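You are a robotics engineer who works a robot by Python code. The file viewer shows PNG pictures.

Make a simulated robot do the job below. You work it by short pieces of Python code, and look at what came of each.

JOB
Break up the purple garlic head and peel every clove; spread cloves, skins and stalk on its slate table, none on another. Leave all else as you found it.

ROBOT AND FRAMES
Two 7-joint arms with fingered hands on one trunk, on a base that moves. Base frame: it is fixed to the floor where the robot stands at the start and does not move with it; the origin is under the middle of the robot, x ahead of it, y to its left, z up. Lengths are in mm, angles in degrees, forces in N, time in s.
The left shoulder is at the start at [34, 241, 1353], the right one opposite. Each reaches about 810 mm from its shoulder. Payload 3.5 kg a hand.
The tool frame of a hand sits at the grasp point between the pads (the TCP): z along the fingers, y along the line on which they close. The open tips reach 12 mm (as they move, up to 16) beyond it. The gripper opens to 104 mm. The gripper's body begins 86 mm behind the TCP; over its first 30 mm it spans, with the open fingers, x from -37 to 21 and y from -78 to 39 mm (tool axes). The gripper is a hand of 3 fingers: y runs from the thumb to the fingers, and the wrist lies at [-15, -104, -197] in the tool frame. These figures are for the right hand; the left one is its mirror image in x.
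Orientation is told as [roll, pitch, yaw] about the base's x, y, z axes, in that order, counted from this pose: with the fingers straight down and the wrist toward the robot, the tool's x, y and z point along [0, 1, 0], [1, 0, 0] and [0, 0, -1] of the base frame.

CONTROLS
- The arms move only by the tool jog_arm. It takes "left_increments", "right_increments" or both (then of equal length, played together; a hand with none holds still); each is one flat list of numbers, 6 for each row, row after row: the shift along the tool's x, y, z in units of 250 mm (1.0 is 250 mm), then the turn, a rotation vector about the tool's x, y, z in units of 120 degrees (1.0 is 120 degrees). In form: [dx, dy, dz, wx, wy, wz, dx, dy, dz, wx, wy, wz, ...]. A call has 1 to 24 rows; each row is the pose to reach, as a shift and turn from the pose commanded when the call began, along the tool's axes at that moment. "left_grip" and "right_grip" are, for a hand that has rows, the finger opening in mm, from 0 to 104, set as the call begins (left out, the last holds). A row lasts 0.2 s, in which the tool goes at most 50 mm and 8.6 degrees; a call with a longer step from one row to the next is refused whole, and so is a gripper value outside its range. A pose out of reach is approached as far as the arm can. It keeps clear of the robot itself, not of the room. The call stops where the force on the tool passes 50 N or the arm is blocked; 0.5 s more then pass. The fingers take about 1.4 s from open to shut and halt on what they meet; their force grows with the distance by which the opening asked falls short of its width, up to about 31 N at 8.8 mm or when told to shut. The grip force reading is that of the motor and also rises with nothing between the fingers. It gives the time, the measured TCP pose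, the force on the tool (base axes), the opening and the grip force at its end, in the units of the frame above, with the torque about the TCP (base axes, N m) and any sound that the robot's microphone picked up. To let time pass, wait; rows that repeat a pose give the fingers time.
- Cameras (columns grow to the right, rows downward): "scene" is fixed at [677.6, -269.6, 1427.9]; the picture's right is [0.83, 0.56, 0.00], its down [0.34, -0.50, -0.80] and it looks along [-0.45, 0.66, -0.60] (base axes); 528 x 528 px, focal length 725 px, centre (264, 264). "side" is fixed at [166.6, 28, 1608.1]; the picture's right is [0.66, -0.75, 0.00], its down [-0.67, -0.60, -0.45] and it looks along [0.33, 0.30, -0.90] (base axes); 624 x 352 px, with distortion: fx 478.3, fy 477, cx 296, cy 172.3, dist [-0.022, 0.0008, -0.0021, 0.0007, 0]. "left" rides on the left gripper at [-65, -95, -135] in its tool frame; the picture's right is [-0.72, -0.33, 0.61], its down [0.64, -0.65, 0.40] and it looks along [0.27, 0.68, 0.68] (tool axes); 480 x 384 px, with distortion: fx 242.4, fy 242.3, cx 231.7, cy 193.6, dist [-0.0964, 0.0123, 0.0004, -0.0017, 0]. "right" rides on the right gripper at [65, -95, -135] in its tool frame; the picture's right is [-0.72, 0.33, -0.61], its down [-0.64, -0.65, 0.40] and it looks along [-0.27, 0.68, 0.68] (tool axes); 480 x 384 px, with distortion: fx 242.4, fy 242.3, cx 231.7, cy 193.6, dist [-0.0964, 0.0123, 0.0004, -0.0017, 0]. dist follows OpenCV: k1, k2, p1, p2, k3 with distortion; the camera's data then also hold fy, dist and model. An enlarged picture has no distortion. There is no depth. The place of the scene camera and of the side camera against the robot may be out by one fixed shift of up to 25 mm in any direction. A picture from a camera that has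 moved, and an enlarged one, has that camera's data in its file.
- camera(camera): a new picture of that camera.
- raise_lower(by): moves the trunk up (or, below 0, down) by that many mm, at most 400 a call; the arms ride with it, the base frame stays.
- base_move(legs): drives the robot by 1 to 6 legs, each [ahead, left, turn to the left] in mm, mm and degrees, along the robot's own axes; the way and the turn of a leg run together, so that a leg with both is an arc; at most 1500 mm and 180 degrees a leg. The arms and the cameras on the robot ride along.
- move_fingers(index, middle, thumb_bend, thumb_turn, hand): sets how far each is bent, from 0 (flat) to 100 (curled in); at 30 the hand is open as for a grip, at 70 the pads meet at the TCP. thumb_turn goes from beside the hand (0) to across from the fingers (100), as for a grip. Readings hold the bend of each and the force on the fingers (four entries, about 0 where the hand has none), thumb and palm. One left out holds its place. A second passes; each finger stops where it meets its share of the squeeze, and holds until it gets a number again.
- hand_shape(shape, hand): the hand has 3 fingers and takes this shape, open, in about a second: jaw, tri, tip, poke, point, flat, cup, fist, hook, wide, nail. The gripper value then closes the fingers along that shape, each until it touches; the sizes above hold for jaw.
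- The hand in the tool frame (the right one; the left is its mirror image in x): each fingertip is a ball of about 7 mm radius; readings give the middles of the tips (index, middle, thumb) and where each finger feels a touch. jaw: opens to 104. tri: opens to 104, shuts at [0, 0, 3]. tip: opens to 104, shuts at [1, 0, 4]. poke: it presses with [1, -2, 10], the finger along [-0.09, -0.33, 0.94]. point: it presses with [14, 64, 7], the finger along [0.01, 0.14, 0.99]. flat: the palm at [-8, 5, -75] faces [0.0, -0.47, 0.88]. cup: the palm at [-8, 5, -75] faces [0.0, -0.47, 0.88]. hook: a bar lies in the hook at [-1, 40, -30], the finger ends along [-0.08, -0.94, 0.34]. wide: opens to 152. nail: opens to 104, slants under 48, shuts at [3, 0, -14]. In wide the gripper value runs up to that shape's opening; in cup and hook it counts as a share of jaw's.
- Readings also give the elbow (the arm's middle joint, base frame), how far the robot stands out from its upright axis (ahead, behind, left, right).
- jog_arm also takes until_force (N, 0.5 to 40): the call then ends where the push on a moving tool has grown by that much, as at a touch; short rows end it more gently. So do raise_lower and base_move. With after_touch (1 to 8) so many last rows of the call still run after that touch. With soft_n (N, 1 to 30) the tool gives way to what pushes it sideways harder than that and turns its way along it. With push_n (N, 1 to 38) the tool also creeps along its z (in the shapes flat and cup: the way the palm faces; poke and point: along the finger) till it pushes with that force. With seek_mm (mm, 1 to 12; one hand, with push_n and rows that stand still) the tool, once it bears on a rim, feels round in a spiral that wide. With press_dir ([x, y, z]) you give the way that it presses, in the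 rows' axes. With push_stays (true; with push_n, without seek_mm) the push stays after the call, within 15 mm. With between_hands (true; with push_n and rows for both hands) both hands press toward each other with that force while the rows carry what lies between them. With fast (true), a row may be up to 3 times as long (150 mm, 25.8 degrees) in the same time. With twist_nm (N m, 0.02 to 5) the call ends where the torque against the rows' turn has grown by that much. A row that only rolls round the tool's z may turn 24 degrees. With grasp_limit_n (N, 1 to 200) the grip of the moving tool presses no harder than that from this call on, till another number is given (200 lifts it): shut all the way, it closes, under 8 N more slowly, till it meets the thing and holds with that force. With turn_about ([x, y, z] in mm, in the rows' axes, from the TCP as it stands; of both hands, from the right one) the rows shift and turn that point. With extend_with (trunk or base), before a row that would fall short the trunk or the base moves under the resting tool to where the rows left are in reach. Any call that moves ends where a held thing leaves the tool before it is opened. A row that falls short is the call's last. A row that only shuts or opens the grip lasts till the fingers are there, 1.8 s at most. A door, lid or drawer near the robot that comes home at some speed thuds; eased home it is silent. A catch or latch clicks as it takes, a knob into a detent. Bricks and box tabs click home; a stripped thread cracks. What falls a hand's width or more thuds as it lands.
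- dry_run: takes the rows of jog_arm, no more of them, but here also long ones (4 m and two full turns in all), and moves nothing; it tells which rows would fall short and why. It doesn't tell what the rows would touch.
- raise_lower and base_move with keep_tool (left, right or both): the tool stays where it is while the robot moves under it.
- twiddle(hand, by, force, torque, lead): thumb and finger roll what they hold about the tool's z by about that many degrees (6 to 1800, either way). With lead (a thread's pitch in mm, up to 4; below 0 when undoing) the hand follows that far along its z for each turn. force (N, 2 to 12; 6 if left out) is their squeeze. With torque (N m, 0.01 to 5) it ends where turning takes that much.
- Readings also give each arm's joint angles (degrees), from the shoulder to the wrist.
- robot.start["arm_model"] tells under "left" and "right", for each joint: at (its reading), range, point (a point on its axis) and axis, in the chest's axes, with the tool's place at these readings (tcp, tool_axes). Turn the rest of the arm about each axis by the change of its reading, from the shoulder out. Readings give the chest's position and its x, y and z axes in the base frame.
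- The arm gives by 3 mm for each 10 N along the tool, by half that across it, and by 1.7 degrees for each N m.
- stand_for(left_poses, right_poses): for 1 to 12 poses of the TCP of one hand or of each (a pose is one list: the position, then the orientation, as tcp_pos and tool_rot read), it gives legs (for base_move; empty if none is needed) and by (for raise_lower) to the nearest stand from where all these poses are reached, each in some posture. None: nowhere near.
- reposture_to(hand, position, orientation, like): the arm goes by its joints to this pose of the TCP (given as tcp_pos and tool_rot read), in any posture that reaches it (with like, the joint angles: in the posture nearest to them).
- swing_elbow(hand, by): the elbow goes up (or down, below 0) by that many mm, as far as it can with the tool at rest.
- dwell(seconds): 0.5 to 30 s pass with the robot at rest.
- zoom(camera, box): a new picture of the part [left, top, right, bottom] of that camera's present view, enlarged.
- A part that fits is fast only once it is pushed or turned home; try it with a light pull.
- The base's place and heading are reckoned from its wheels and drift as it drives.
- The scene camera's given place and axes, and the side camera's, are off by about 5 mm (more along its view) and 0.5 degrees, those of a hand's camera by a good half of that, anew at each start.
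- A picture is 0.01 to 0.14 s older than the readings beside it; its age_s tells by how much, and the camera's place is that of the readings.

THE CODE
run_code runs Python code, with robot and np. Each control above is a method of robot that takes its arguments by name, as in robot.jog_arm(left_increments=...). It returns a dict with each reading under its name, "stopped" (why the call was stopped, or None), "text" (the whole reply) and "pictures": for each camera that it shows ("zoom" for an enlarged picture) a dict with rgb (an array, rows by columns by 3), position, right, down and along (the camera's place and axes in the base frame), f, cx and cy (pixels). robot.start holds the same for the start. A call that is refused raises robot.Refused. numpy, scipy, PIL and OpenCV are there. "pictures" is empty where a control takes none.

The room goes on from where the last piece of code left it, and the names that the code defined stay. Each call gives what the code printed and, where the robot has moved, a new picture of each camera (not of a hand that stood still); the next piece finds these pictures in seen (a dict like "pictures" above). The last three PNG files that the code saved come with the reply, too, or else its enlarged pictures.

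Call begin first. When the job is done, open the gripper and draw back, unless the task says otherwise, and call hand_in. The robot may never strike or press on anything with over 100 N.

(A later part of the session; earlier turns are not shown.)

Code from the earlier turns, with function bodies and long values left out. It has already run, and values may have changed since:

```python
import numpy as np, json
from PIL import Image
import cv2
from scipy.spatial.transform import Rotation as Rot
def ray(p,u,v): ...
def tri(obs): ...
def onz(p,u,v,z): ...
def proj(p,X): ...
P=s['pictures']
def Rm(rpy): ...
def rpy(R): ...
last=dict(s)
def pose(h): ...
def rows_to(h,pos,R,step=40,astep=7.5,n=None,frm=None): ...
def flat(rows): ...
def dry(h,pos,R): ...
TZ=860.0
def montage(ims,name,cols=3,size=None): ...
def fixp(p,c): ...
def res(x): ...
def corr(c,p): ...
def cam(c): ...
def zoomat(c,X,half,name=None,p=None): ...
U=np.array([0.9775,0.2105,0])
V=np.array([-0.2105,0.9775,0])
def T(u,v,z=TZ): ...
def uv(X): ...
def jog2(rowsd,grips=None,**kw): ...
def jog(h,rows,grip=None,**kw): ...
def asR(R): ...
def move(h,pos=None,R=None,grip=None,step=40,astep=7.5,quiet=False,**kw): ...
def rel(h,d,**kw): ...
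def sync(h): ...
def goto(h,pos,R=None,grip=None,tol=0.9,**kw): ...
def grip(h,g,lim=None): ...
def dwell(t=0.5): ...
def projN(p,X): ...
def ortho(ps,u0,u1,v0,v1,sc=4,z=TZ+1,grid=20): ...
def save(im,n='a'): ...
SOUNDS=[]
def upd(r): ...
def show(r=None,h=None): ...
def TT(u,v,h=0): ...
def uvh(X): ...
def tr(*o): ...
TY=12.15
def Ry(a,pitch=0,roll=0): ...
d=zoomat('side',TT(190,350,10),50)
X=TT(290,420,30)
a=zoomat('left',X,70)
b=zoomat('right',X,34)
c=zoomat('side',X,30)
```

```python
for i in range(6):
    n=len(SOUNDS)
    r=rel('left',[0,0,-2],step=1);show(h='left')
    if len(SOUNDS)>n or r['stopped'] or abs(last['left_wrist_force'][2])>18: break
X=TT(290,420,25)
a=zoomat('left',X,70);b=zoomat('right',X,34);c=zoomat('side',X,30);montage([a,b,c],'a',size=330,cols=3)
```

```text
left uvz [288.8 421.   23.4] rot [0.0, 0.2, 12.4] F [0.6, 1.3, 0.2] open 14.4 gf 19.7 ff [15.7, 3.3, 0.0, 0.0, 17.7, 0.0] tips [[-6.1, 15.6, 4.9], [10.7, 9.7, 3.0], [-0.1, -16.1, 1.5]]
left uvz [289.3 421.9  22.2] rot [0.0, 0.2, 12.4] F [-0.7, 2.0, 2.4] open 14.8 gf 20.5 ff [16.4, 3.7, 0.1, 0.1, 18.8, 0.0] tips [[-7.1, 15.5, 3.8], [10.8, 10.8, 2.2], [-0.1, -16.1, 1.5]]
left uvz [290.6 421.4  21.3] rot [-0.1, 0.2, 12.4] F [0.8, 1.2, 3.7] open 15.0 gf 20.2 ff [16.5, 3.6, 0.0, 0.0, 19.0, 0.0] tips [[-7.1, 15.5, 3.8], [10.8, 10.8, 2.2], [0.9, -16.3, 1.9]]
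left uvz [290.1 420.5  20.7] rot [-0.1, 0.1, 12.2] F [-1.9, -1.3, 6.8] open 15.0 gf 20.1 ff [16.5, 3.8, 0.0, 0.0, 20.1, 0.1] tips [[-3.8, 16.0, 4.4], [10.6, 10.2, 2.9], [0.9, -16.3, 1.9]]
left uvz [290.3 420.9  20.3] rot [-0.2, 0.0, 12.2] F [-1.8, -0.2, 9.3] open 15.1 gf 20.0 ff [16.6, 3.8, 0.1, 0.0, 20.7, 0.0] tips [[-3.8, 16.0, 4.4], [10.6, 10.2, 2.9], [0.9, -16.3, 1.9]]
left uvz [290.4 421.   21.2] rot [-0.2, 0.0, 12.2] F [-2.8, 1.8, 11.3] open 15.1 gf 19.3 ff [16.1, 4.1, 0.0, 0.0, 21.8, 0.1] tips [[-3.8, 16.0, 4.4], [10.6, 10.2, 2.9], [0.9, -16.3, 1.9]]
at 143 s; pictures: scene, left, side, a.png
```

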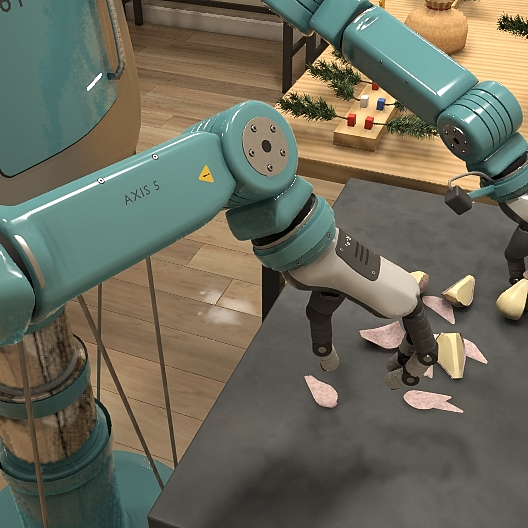

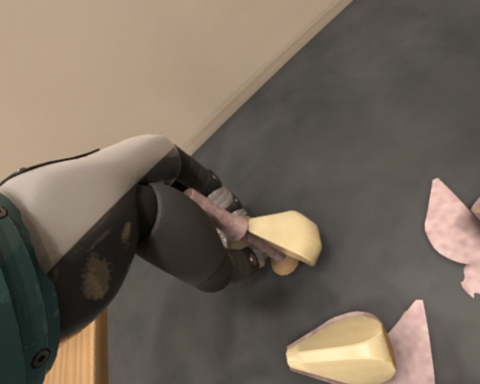

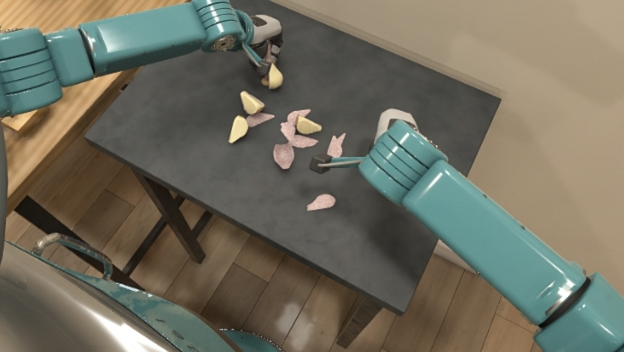

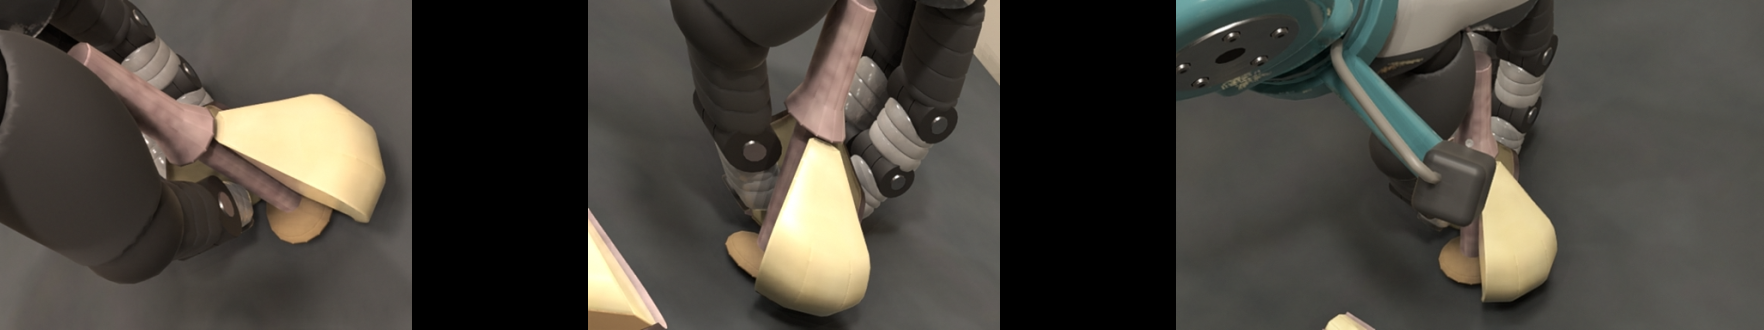

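```python
rel('left',[0,0,25],step=6);show(h='left')
r=upd(robot.raise_lower(by=-80,keep_tool='both'));print(r['stopped']);sync('left');sync('right');show()
move('left',TT(305,380,36),Ry(-10),step=10,astep=3)
goto('left',TT(305,380,26),Ry(-10),step=5);show(h='left')
upd(robot.hand_shape(shape='point',hand='right'));show(h='right')
PT=np.array([14,64,7.])
def tcp_for(P,R,off): return np.array(P)-asR(R)@np.array(off,float)
Rp=Rot.from_euler('z',TY+10,degrees=True).as_matrix()@Rm([45,0,0])
pp=tcp_for(TT(310,290,70),Rp,PT);print(uvh(pp),dry('right',pp,Rp))
move('right',TT(200,180,120),Rp)
move('right',pp,Rp);show(h='right')
X=TT(305,365,28)
a=zoomat('left',X,70);b=zoomat('right',X,50);c=zoomat('side',X,40);d=zoomat('scene',X,60);montage([a,b,c,d],'a',size=400,cols=2);VW=[a,b,c,d]
```

```text
left uvz [290.6 422.1  38.5] rot [0.1, 0.2, 12.3] F [0.8, 0.7, -0.8] open 14.6 gf 20.3 ff [15.5, 3.3, 0.0, 0.0, 16.7, 0.0] tips [[-3.8, 16.0, 4.4], [10.8, 9.0, 3.5], [-1.4, -15.8, 2.2]]
None
left uvz [290.5 422.4  38.3] rot [0.1, 0.2, 12.3] F [0.6, 0.1, -0.8] open 13.8 gf 20.6 ff [14.8, 4.6, 0.1, 0.0, 16.5, 0.0] tips [[-3.8, 16.0, 4.4], [10.5, 9.8, 3.6], [0.3, -16.3, 2.9]]
right uvz [149.9 131.1 122.1] rot [0.1, 0.0, 22.6] F [0.7, -0.2, 0.2] open 39.5 gf 0.1 ff [0.1, 0.0, 0.0, 0.1, 0.0, 0.1] tips [[5.8, 26.8, 3.6], [-11.6, 26.5, 4.0], [0.0, -28.5, 3.1]]
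left uvz [305.3 379.6  26.4] rot [0.0, -0.1, 2.4] F [-0.2, -0.2, -0.2] open 15.1 gf 19.4 ff [16.0, 2.4, 0.0, 0.0, 17.6, 0.1] tips [[-7.2, 15.9, 3.8], [11.9, 9.7, 3.3], [0.6, -17.7, 3.2]]
right uvz [149.9 131.2 121.7] rot [0.1, 0.0, 22.6] F [-0.8, 0.0, -1.5] open 0.2 gf 0.0 ff [0.1, 0.0, 0.0, 0.0, 0.1, 0.0] tips [[14.3, 64.4, -1.1], [-10.4, -6.7, -55.4], [19.9, 33.1, -26.7]]
[249.5  264.21  65.05] every row is in reach
right fingertips at the last pose, as now bent (base frame): [[625.0, 319.0, 935.0], [580.0, 240.0, 957.0], [602.0, 293.0, 957.0]]
right uvz [251.1 263.8  62.5] rot [45.2, 0.2, 21.9] F [-0.3, 0.3, -0.1] open 96.0 gf 0.2 ff [0.0, 0.0, 0.0, 0.1, 0.0, 0.1] tips [[13.0, 63.4, 0.0], [-10.5, -6.6, -57.1], [16.7, 31.7, -27.4]]
at 153 s; pictures: scene, right, left, side, a.png
```

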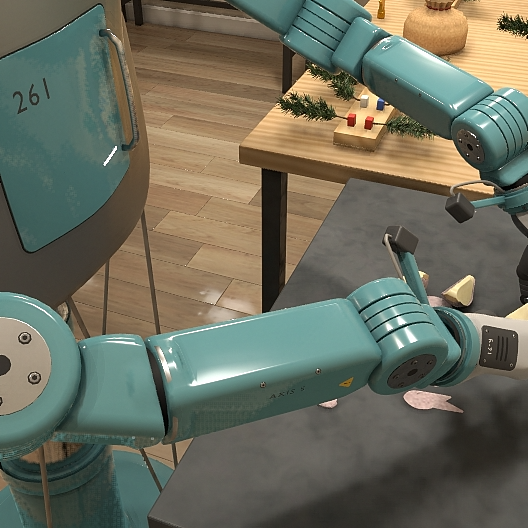

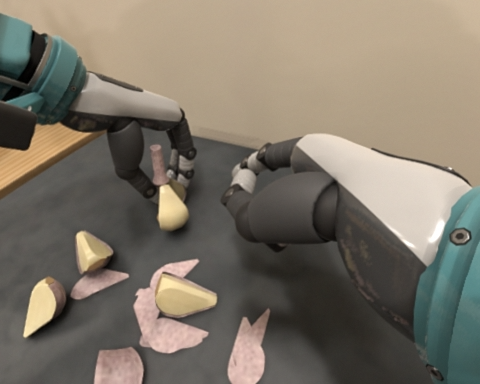

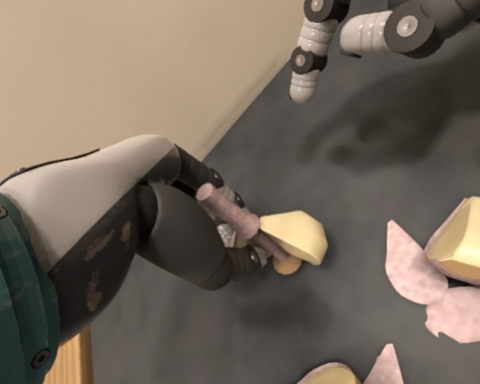

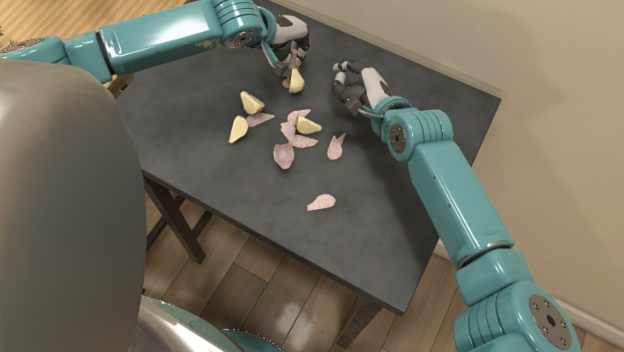

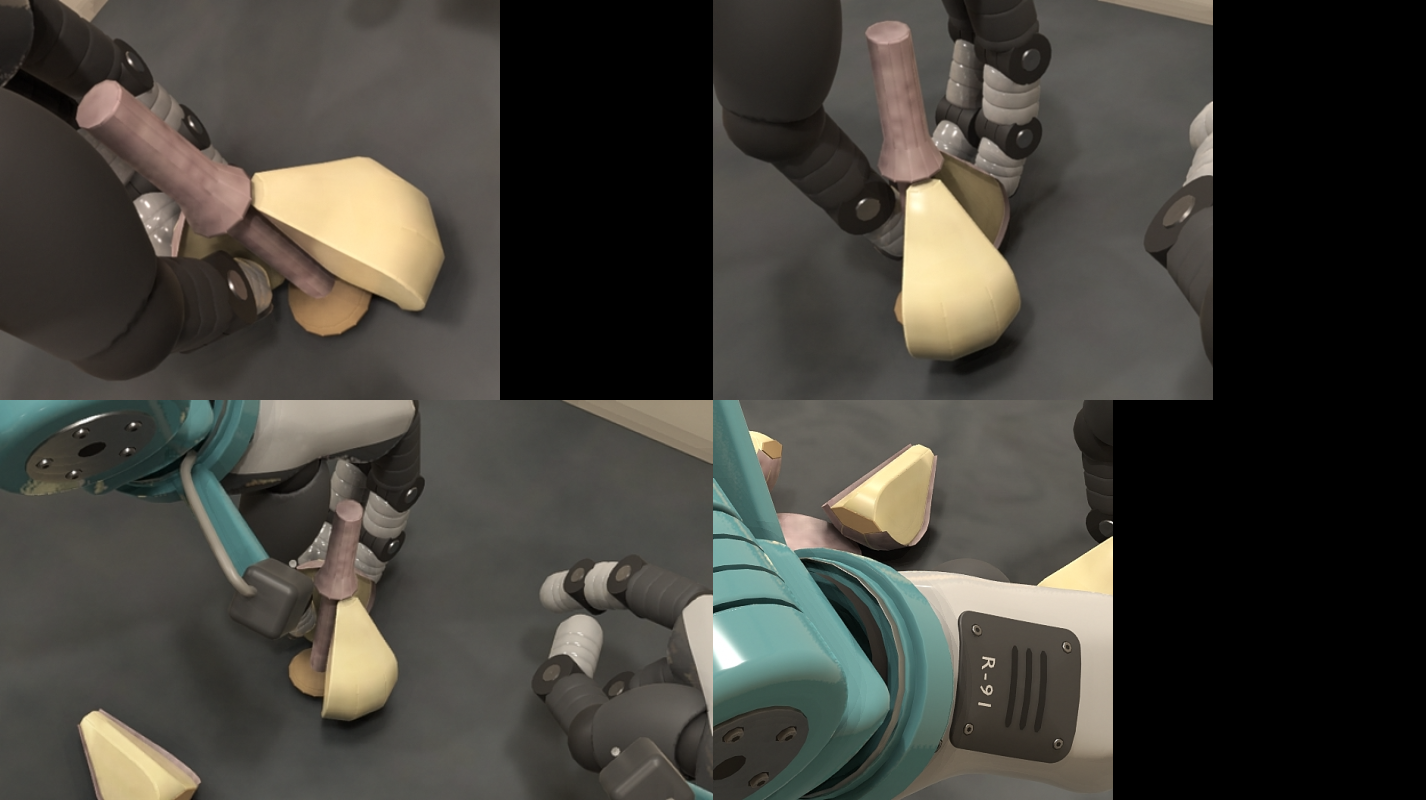

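```python
a,b,c,d=VW
print('top');tr((a,98,104),(b,889-713,34),(c,349,509-400))
print('collar');tr((a,218,204),(b,910-713,164),(c,338,589-400))
print('A tip');tr((a,258,188),(b,925-713,187),(c,349,602-400))
print('A near corner');tr((a,420,308),(b,909-713,352),(c,323,716-400))
print('A far corner');tr((a,360,157),(b,1010-713,265),(c,390,655-400))
print('root');print(uvh(onz(a,329,299,TZ+6)),uvh(onz(c,314,673-400,TZ+6)))
```

```text
top
[293.1  352.89  92.8 ] [7.8, 2.8, 10.3]
collar
[284.6  353.47  56.73] [10.0, 2.6, 12.0]
A tip
[283.21 347.12  52.39] [8.6, 3.3, 11.5]
A near corner
[257.54 344.73  10.45] [8.4, 5.8, 13.3]
A far corner
[289.8  330.05  21.48] [6.9, 6.0, 12.1]
root
[276. 369.   6.] [274.33 346.7    6.  ]
at 153 s; pictures: none, as the robot has not moved
```

```python
MON={}
def montage(ps,name='a',cols=3,size=None):
    ims=[i if isinstance(i,np.ndarray) else i['rgb'] for i in ps]
    sc=[1 if not size else size/i.shape[0] for i in ims]
    ims=[cv2.resize(i,(int(round(i.shape[1]*s)),int(round(i.shape[0]*s))),interpolation=cv2.INTER_AREA if s<1 else cv2.INTER_CUBIC) for i,s in zip(ims,sc)]
    lay=[];y=0;Wm=0
    for k0 in range(0,len(ims),cols):
        x=0
        for k in range(k0,min(k0+cols,len(ims))): lay.append((x,y));x+=ims[k].shape[1]
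        Wm=max(Wm,x);y+=max(i.shape[0] for i in ims[k0:k0+cols])
    M=np.zeros((y,Wm,3),np.uint8)
    for i,(x,y) in zip(ims,lay): M[y:y+i.shape[0],x:x+i.shape[1]]=i
    MON[name]=[(p,x,y,i.shape[1],i.shape[0],s) for p,(x,y),i,s in zip(ps,lay,ims,sc)]
    Image.fromarray(M).save(name+'.png')
def mp(x,y,name='a'):
    for p,x0,y0,w,h,s in MON[name]:
        if x0<=x<x0+w and y0<=y<y0+h: return p,(x-x0)/s,(y-y0)/s
def mt(lbl,*pts,name='a'):
    X,e=tri([mp(x,y,name) for x,y in pts]);print(lbl,uvh(X).round(1),e);return X
def mz(lbl,pt,h=1,name='a'):
    X=onz(*mp(*pt,name),TZ+h);print(lbl,uvh(X).round(1));return X
MON['a']=[(a,0,0,500,400,400/384),(b,713,0,500,400,400/384),(c,0,400,709,400,400/352)]
mt('top',(98,104),(889,34),(349,509))
mt('collar',(218,204),(910,164),(338,589))
mt('A tip',(258,188),(925,187),(349,602))
mt('A near',(420,308),(909,352),(323,716))
mt('A far',(360,157),(1010,265),(390,655))
mt('root',(329,299),(314,673))
```

```text
top [295.  361.5  90.9] [0.3, 0.3, 0.3]
collar [289.2 363.8  53.7] [0.9, 0.7, 1.3]
A tip [286.1 356.5  51.9] [0.2, 0.1, 0.2]
A near [260.5 353.4  14.9] [0.3, 0.7, 0.4]
A far [288.8 338.8  28.2] [0.8, 1.0, 1.6]
root [280.  369.1   8. ] [0.2, 0.2]
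at 153 s; pictures: none, as the robot has not moved
```

```python
PT=np.array([13.5,63.5,0.])
def tipgo(h,X,R,off,precise=True,**kw): return (goto if precise else move)(h,tcp_for(X,R,off),R,**kw)
tipgo('right',TT(305,320,45),Rp,PT,step=15)
tipgo('right',TT(301,345,28),Rp,PT,step=6);show()
for i in range(10):
    n=len(SOUNDS)
    r=rel('right',-U*2.5,step=2.5);print(last['right_wrist_force'],last['left_wrist_force'],last['left_finger forces'])
    if len(SOUNDS)>n or r['stopped'] or np.linalg.norm(last['right_wrist_force'])>14: break
X=TT(290,365,25)
a=zoomat('left',X,80);b=zoomat('right',X,55);c=zoomat('side',X,40);montage([a,b,c],'a',size=384)
```

```text
left uvz [305.3 379.6  26.3] rot [0.0, -0.1, 2.4] F [-0.4, 0.7, 0.7] open 13.7 gf 20.5 ff [16.8, 2.1, 0.0, 0.0, 17.2, 0.0] tips [[-5.6, 16.2, 4.2], [10.5, 10.0, 3.6], [-0.3, -16.4, 1.8]]
right uvz [239.1 325.3  18.3] rot [45.2, 0.1, 21.8] F [-0.3, -0.5, -0.1] open 96.0 gf 0.0 ff [0.0, 0.1, 0.0, 0.1, 0.1, 0.1] tips [[13.0, 63.4, 0.0], [-10.5, -6.6, -57.1], [16.7, 31.7, -27.4]]
[0.1, 0.5, 0.5] [0.6, 0.1, -0.3] [16.4, 1.2, 0.0, 0.0, 16.9, 0.0]
[0.0, -0.2, -1.1] [0.3, 0.1, 0.0] [15.9, 1.7, 0.1, 0.0, 16.5, 0.1]
[0.5, -0.1, 1.0] [0.6, -0.6, -0.3] [15.8, 1.8, 0.1, 0.1, 16.7, 0.1]
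[0.0, 0.0, 0.3] [0.2, -0.3, -0.4] [15.4, 1.5, 0.0, 0.0, 16.8, 0.1]
[1.0, 0.9, 0.1] [-1.8, 0.1, 0.3] [15.1, 1.5, 0.1, 0.0, 17.0, 0.0]
[2.1, 0.3, -0.2] [-2.0, -1.0, 0.2] [15.2, 1.4, 0.0, 0.1, 18.4, 0.1]
   ** 162.6 heard: pop
[1.3, 0.0, 0.0] [0.6, -0.2, 0.3] [17.1, 0.8, 0.0, 0.0, 17.6, 0.1]
at 163 s; pictures: scene, right, side, a.png
```

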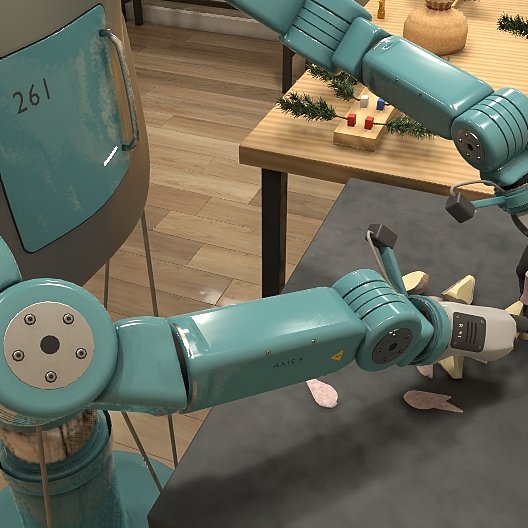

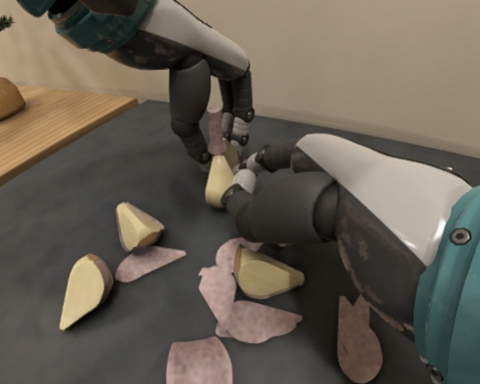

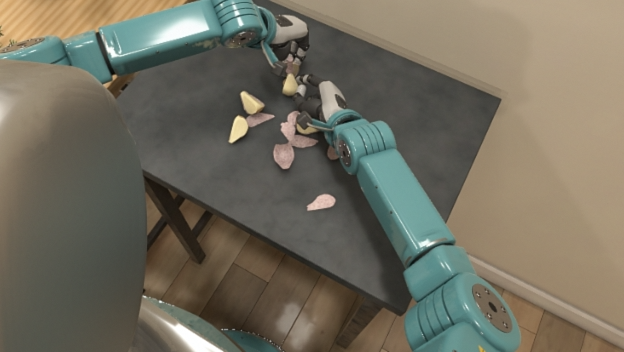

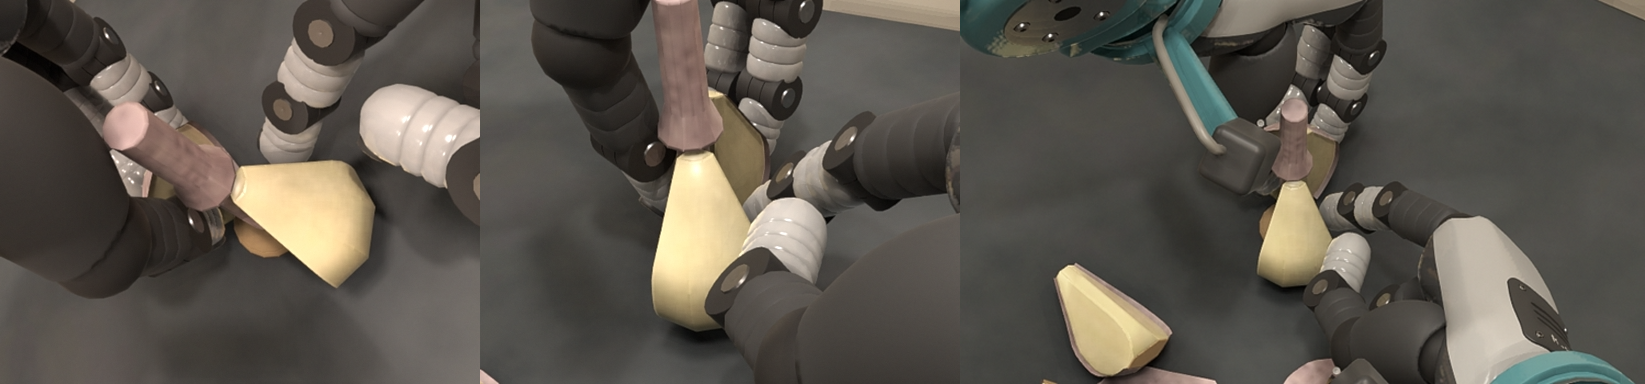

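```python
rel('right',U*12-V*15+[0,0,15],step=6)
rel('right',-V*50+[0,0,50],step=20)
rel('left',U*15+V*35+[0,0,3],step=6)
move('left',TT(320,470,40),Ry(-10),step=10);show(h='left')
X=TT(320,470,40)
a=zoomat('left',X,45);b=zoomat('right',X,32);c=zoomat('side',X,29);d=zoomat('right',TT(275,355,35),50)
montage([a,b,c,d],'a',size=384,cols=2)
```

```text
left uvz [319.2 470.6  41.6] rot [0.1, -0.1, 2.4] F [0.1, 0.0, -0.8] open 13.8 gf 20.0 ff [17.3, 0.6, 0.1, 0.0, 17.6, 0.1] tips [[-6.2, 13.9, 3.7], [10.6, 9.7, 3.0], [-0.9, -17.0, 3.0]]
at 169 s; pictures: scene, right, left, side, a.png
```

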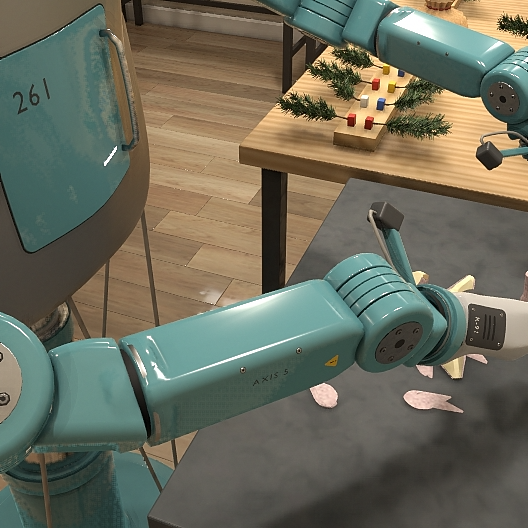

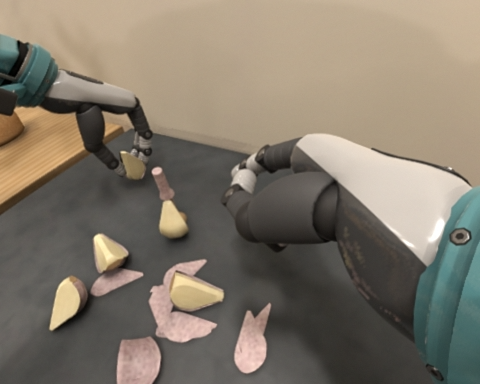

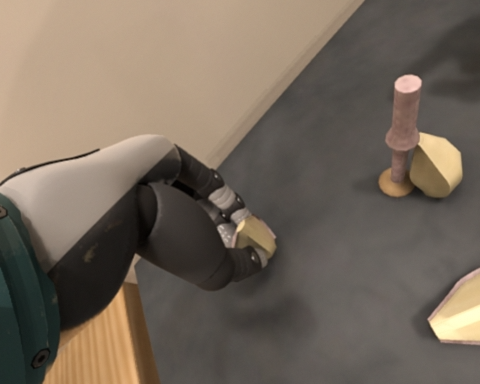

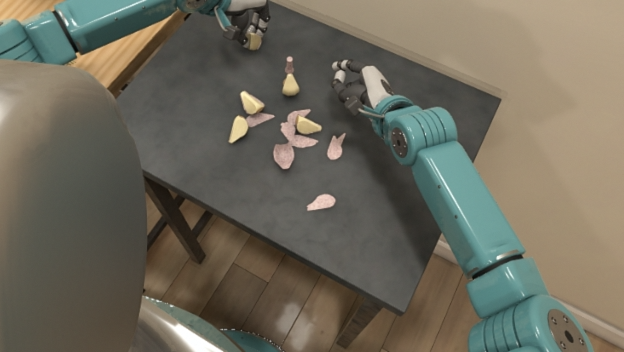

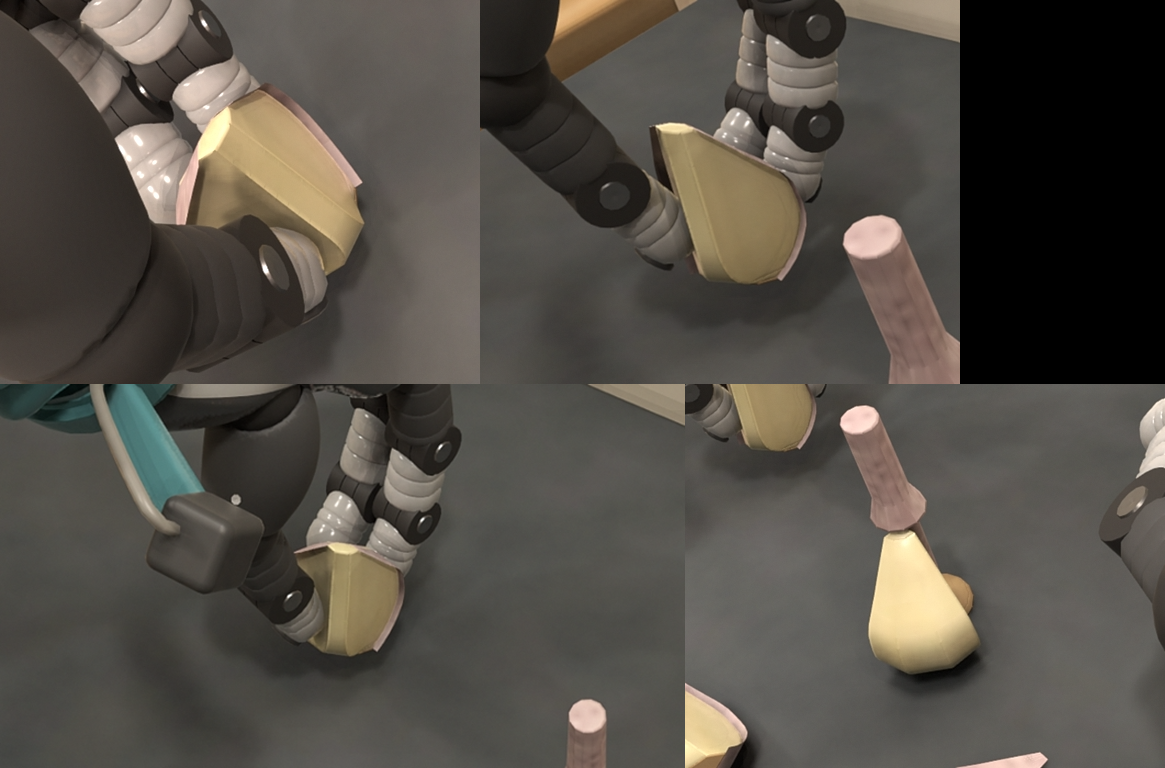

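```python
move('left',TT(320,490,40),Ry(-10),step=10)
r=move('left',TT(320,490,20),Ry(-10),step=3,until_force=1.5);show(h='left')
grip('left',70);dwell();
rel('left',[0,0,70],step=15);show(h='left')
X=TT(320,490,15)
a=zoomat('left',X,45);b=zoomat('right',X,32);c=zoomat('side',X,29)
montage([a,b,c],'a',size=384,cols=3)
```

```text
STOP left stopped in row 7 (left hand): the force on the tool changed by as much as was asked; the commanded pose now li
left uvz [321.4 489.2  21.7] rot [0.0, -0.1, 2.3] F [0.0, 0.2, 0.9] open 13.5 gf 19.8 ff [17.6, 0.6, 0.0, 0.1, 17.7, 0.1] tips [[-6.2, 13.9, 3.7], [11.5, 9.8, 4.1], [0.4, -16.7, 2.8]]
left uvz [320.1 489.4  94.1] rot [0.1, -0.2, 2.3] F [0.0, 0.4, 0.4] open 69.7 gf 0.1 ff [0.0, 0.1, 0.0, 0.1, 0.1, 0.1] tips [[-6.2, 42.3, 3.9], [10.7, 42.3, 3.5], [-0.5, -43.5, 2.9]]
at 176 s; pictures: scene, left, side, a.png
```

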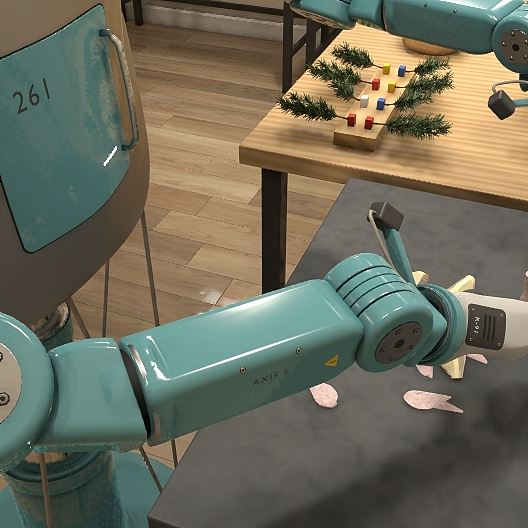

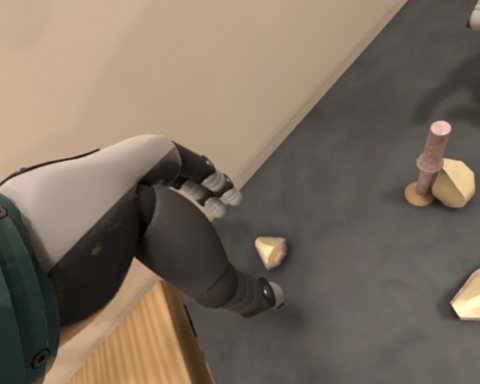

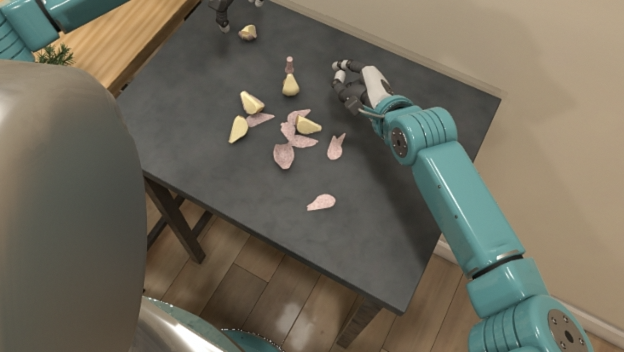

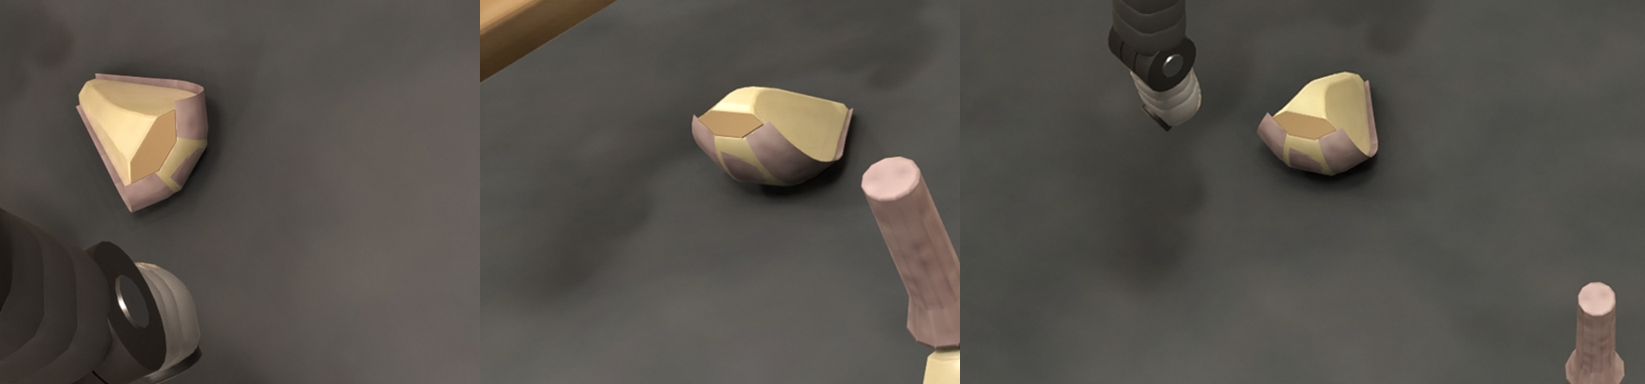

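```python
move('right',TT(180,100,140),Ry(10))
upd(robot.hand_shape(shape='jaw',hand='right'))
goto('left',TT(240,400,170),[0,25,0])
pl=cam('left')
a=zoomat('left',TT(200,385,0),48,p=pl);b=zoomat('left',TT(200,300,0),48,p=pl);c=zoomat('left',TT(200,330,0),100,p=pl)
save(ortho([c,a,b],90,310,200,460,sc=5,z=TZ+1,grid=20))
```

```text
at 181 s; pictures: scene, right, left, side, a.png
```

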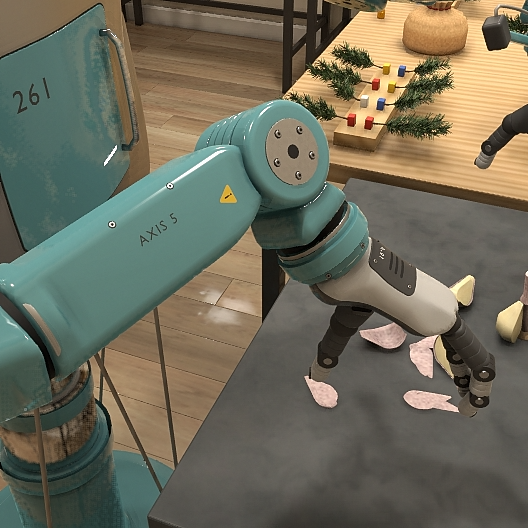

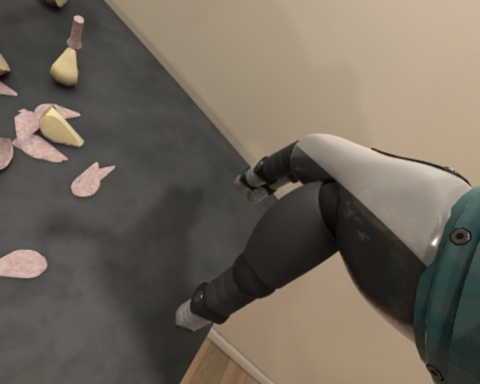

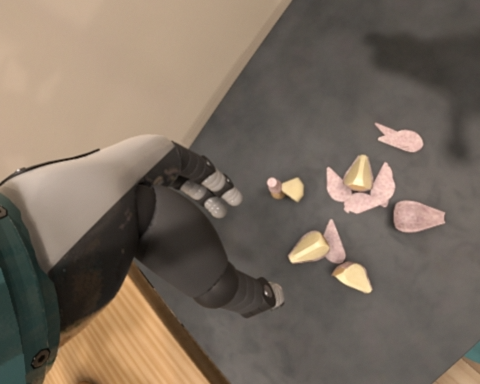

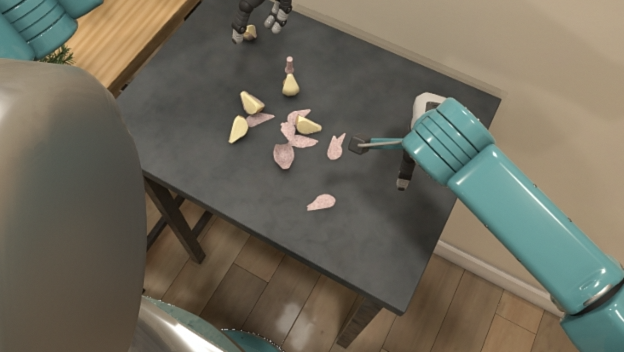

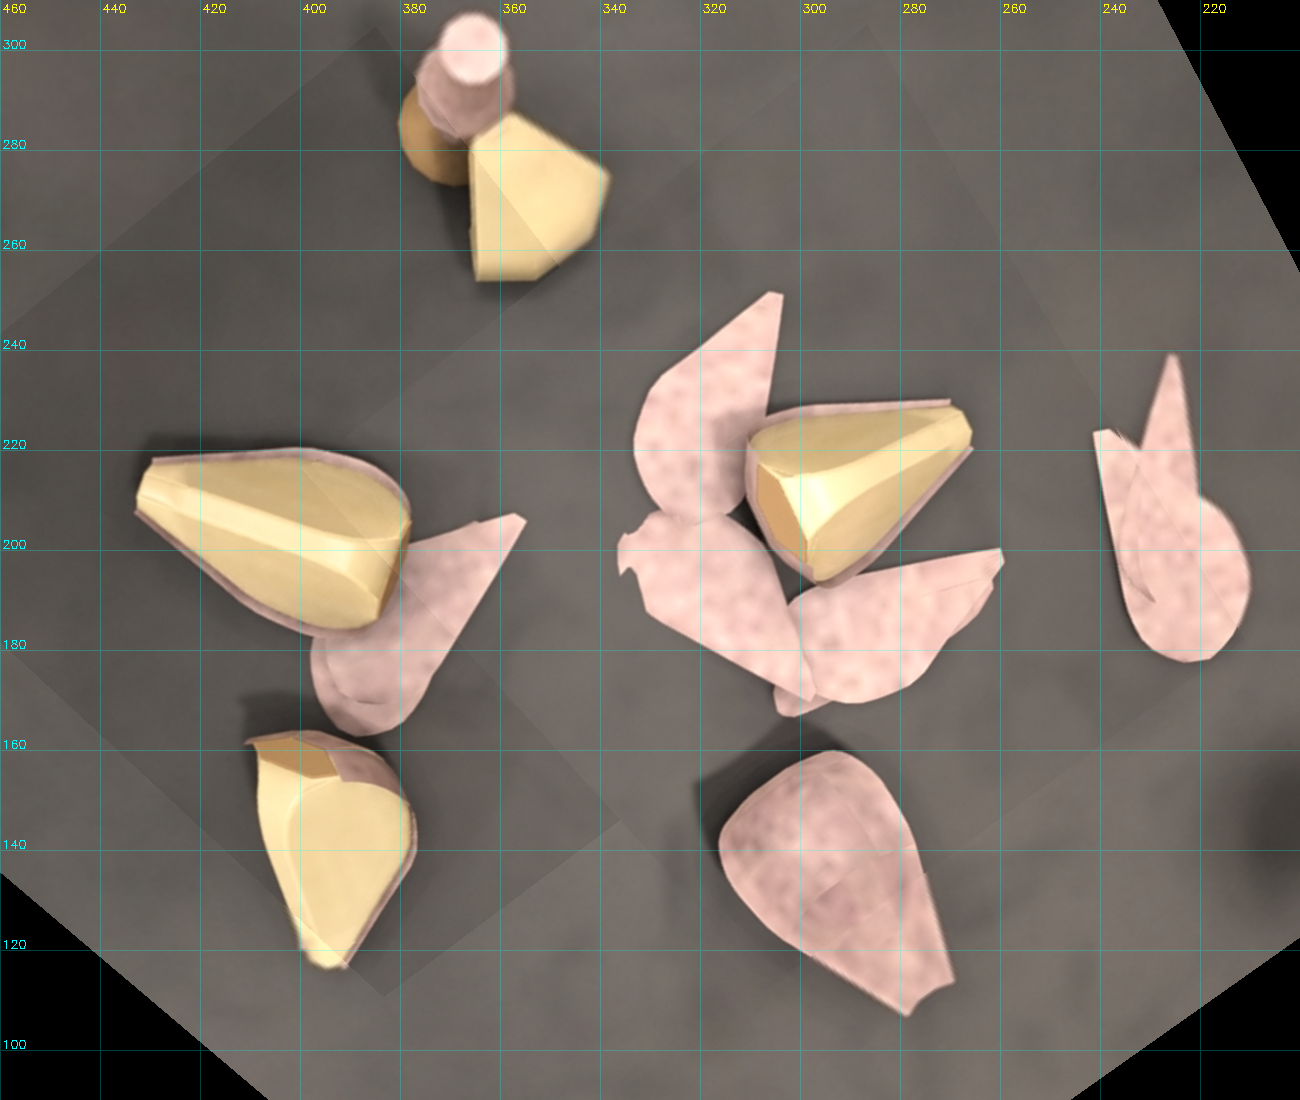

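```python
X=TT(335,497,10)
move('left',TT(350,430,110),Ry(-60),grip=50);a=zoomat('left',X,32)
move('left',TT(330,520,80),Ry(-10));b=zoomat('left',X,32)
c=zoomat('side',X,29)
montage([a,b,ortho(a,295,375,460,540,sc=4.8,z=TZ+9,grid=10),ortho(b,295,375,460,540,sc=4.8,z=TZ+9,grid=10)],'a',cols=4)
print(uvh(a['position']),uvh(b['position']))
```

```text
resync left [632.11 469.   970.  ] [623.9 463.1 974.7]
[245.37 469.3  254.08] [225.47 476.94 216.77]
at 185 s; pictures: scene, left, side, a.png
```

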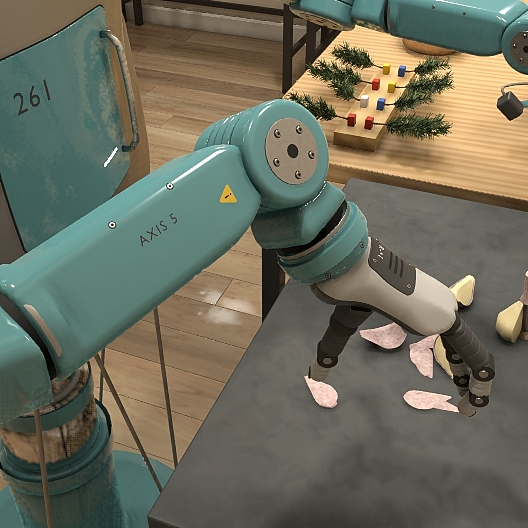

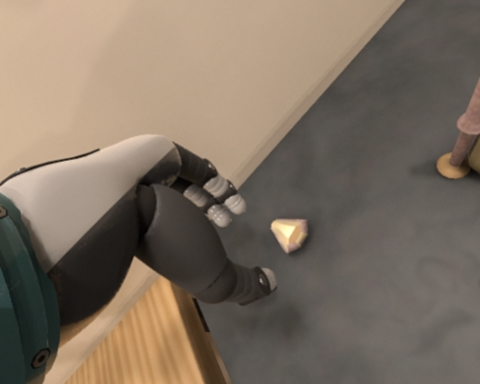

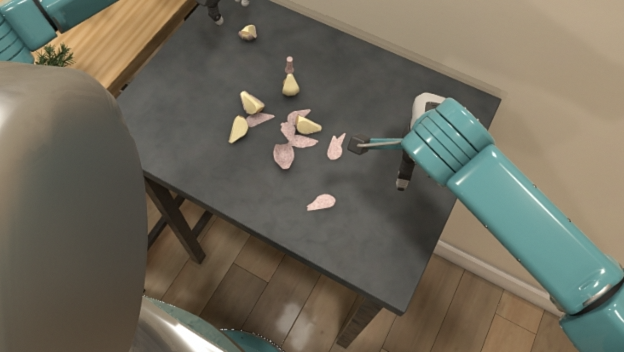

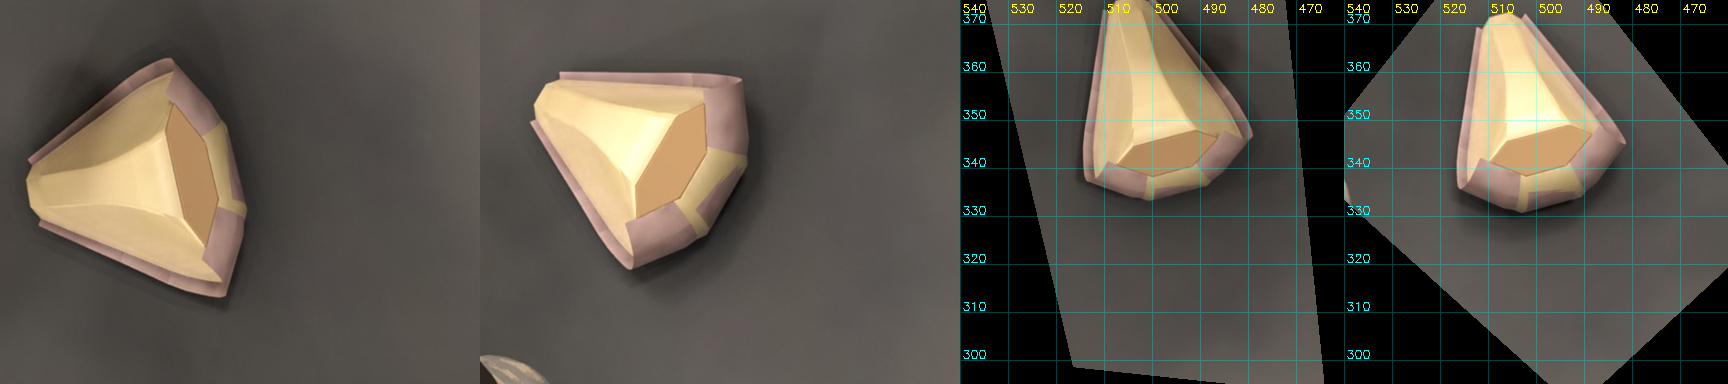

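```python
sd0=corr('side',P['side'])
for n,uvp in [('right foot',(345,347)),('left foot',(200,262)),('wood leg foot',(140,295))]: print(n,uvh(onz(sd0,*uvp,0)))
print(uv(np.r_[last['robot x, y, heading'][:2],0]),last['stands out'],last['chest position'])
move('left',TT(200,480,130),Ry(-10))
z=robot.zoom(camera='scene',box=[0,100,420,520])['pictures']['zoom']
sd=cam('side')
save(np.hstack([ortho(sd,-400,200,-200,800,sc=0.88,z=0,grid=100),z['rgb']]))
```

```text
right foot [  31.82   30.9  -860.  ]
left foot [  34.31  592.45 -860.  ]
wood leg foot [-159.64  702.98 -860.  ]
[-319.4   225.27] [715.0, 240.0, 472.0, 476.0] [49.4, 133.6, 1272.7]
at 187 s; pictures: scene, left, side, a.png
```

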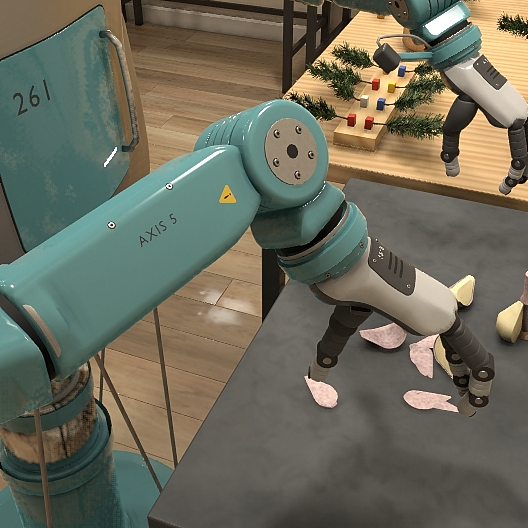

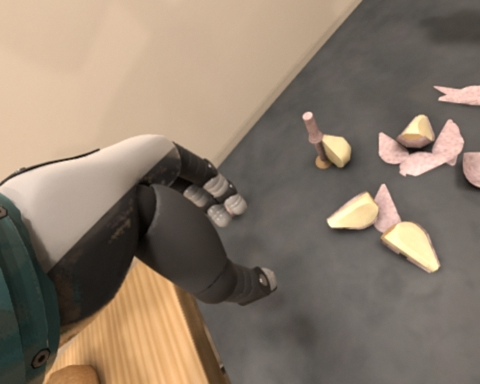

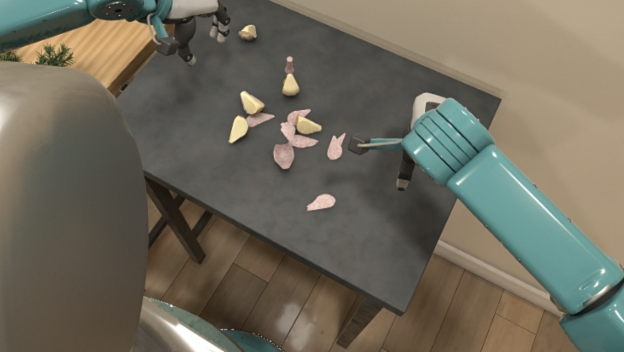

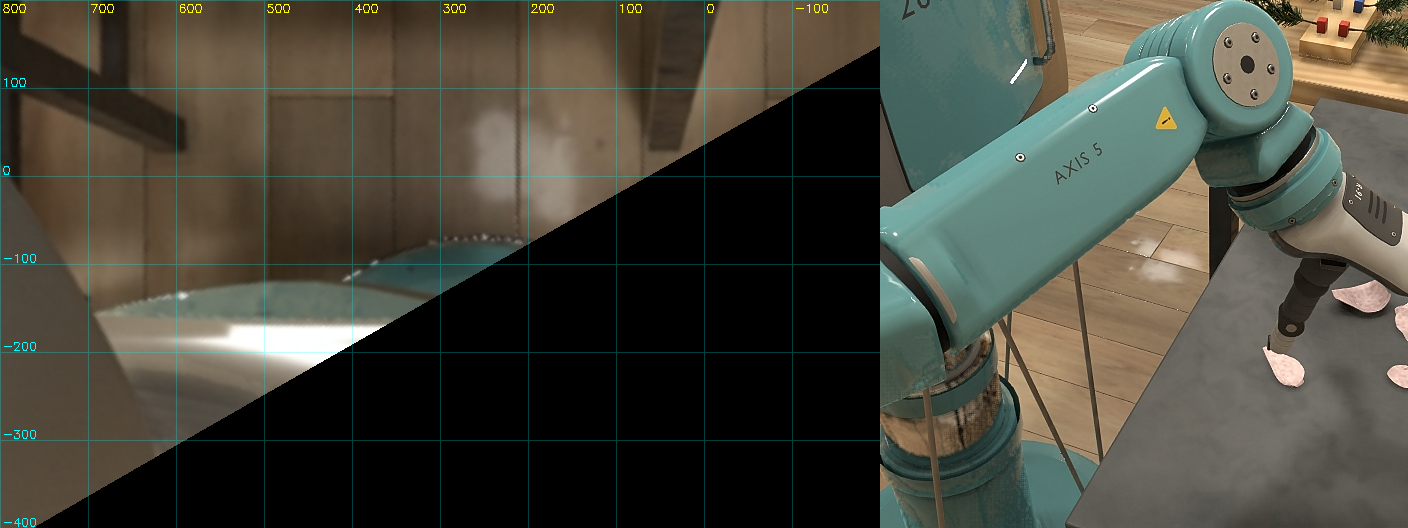

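```python
r=upd(robot.base_move(legs=[[65,0,0]]));print(r['stopped'],last['robot x, y, heading']);sync('left');sync('right')
goto('left',TT(240,400,170),[0,25,0])
pl=cam('left')
a=zoomat('left',TT(200,270,0),48,p=pl)
sd=zoomat('side',TT(200,270,0),40);sc=zoomat('scene',TT(200,270,0),70);pr=zoomat('right',TT(200,270,0),60)
montage([ortho(p,165,260,205,340,sc=5,grid=10) for p in (a,pr,sd,sc)],'a',cols=2)
```

```text
None [83.1, 140.5, 11.6]
at 190 s; pictures: scene, right, left, side, a.png
```

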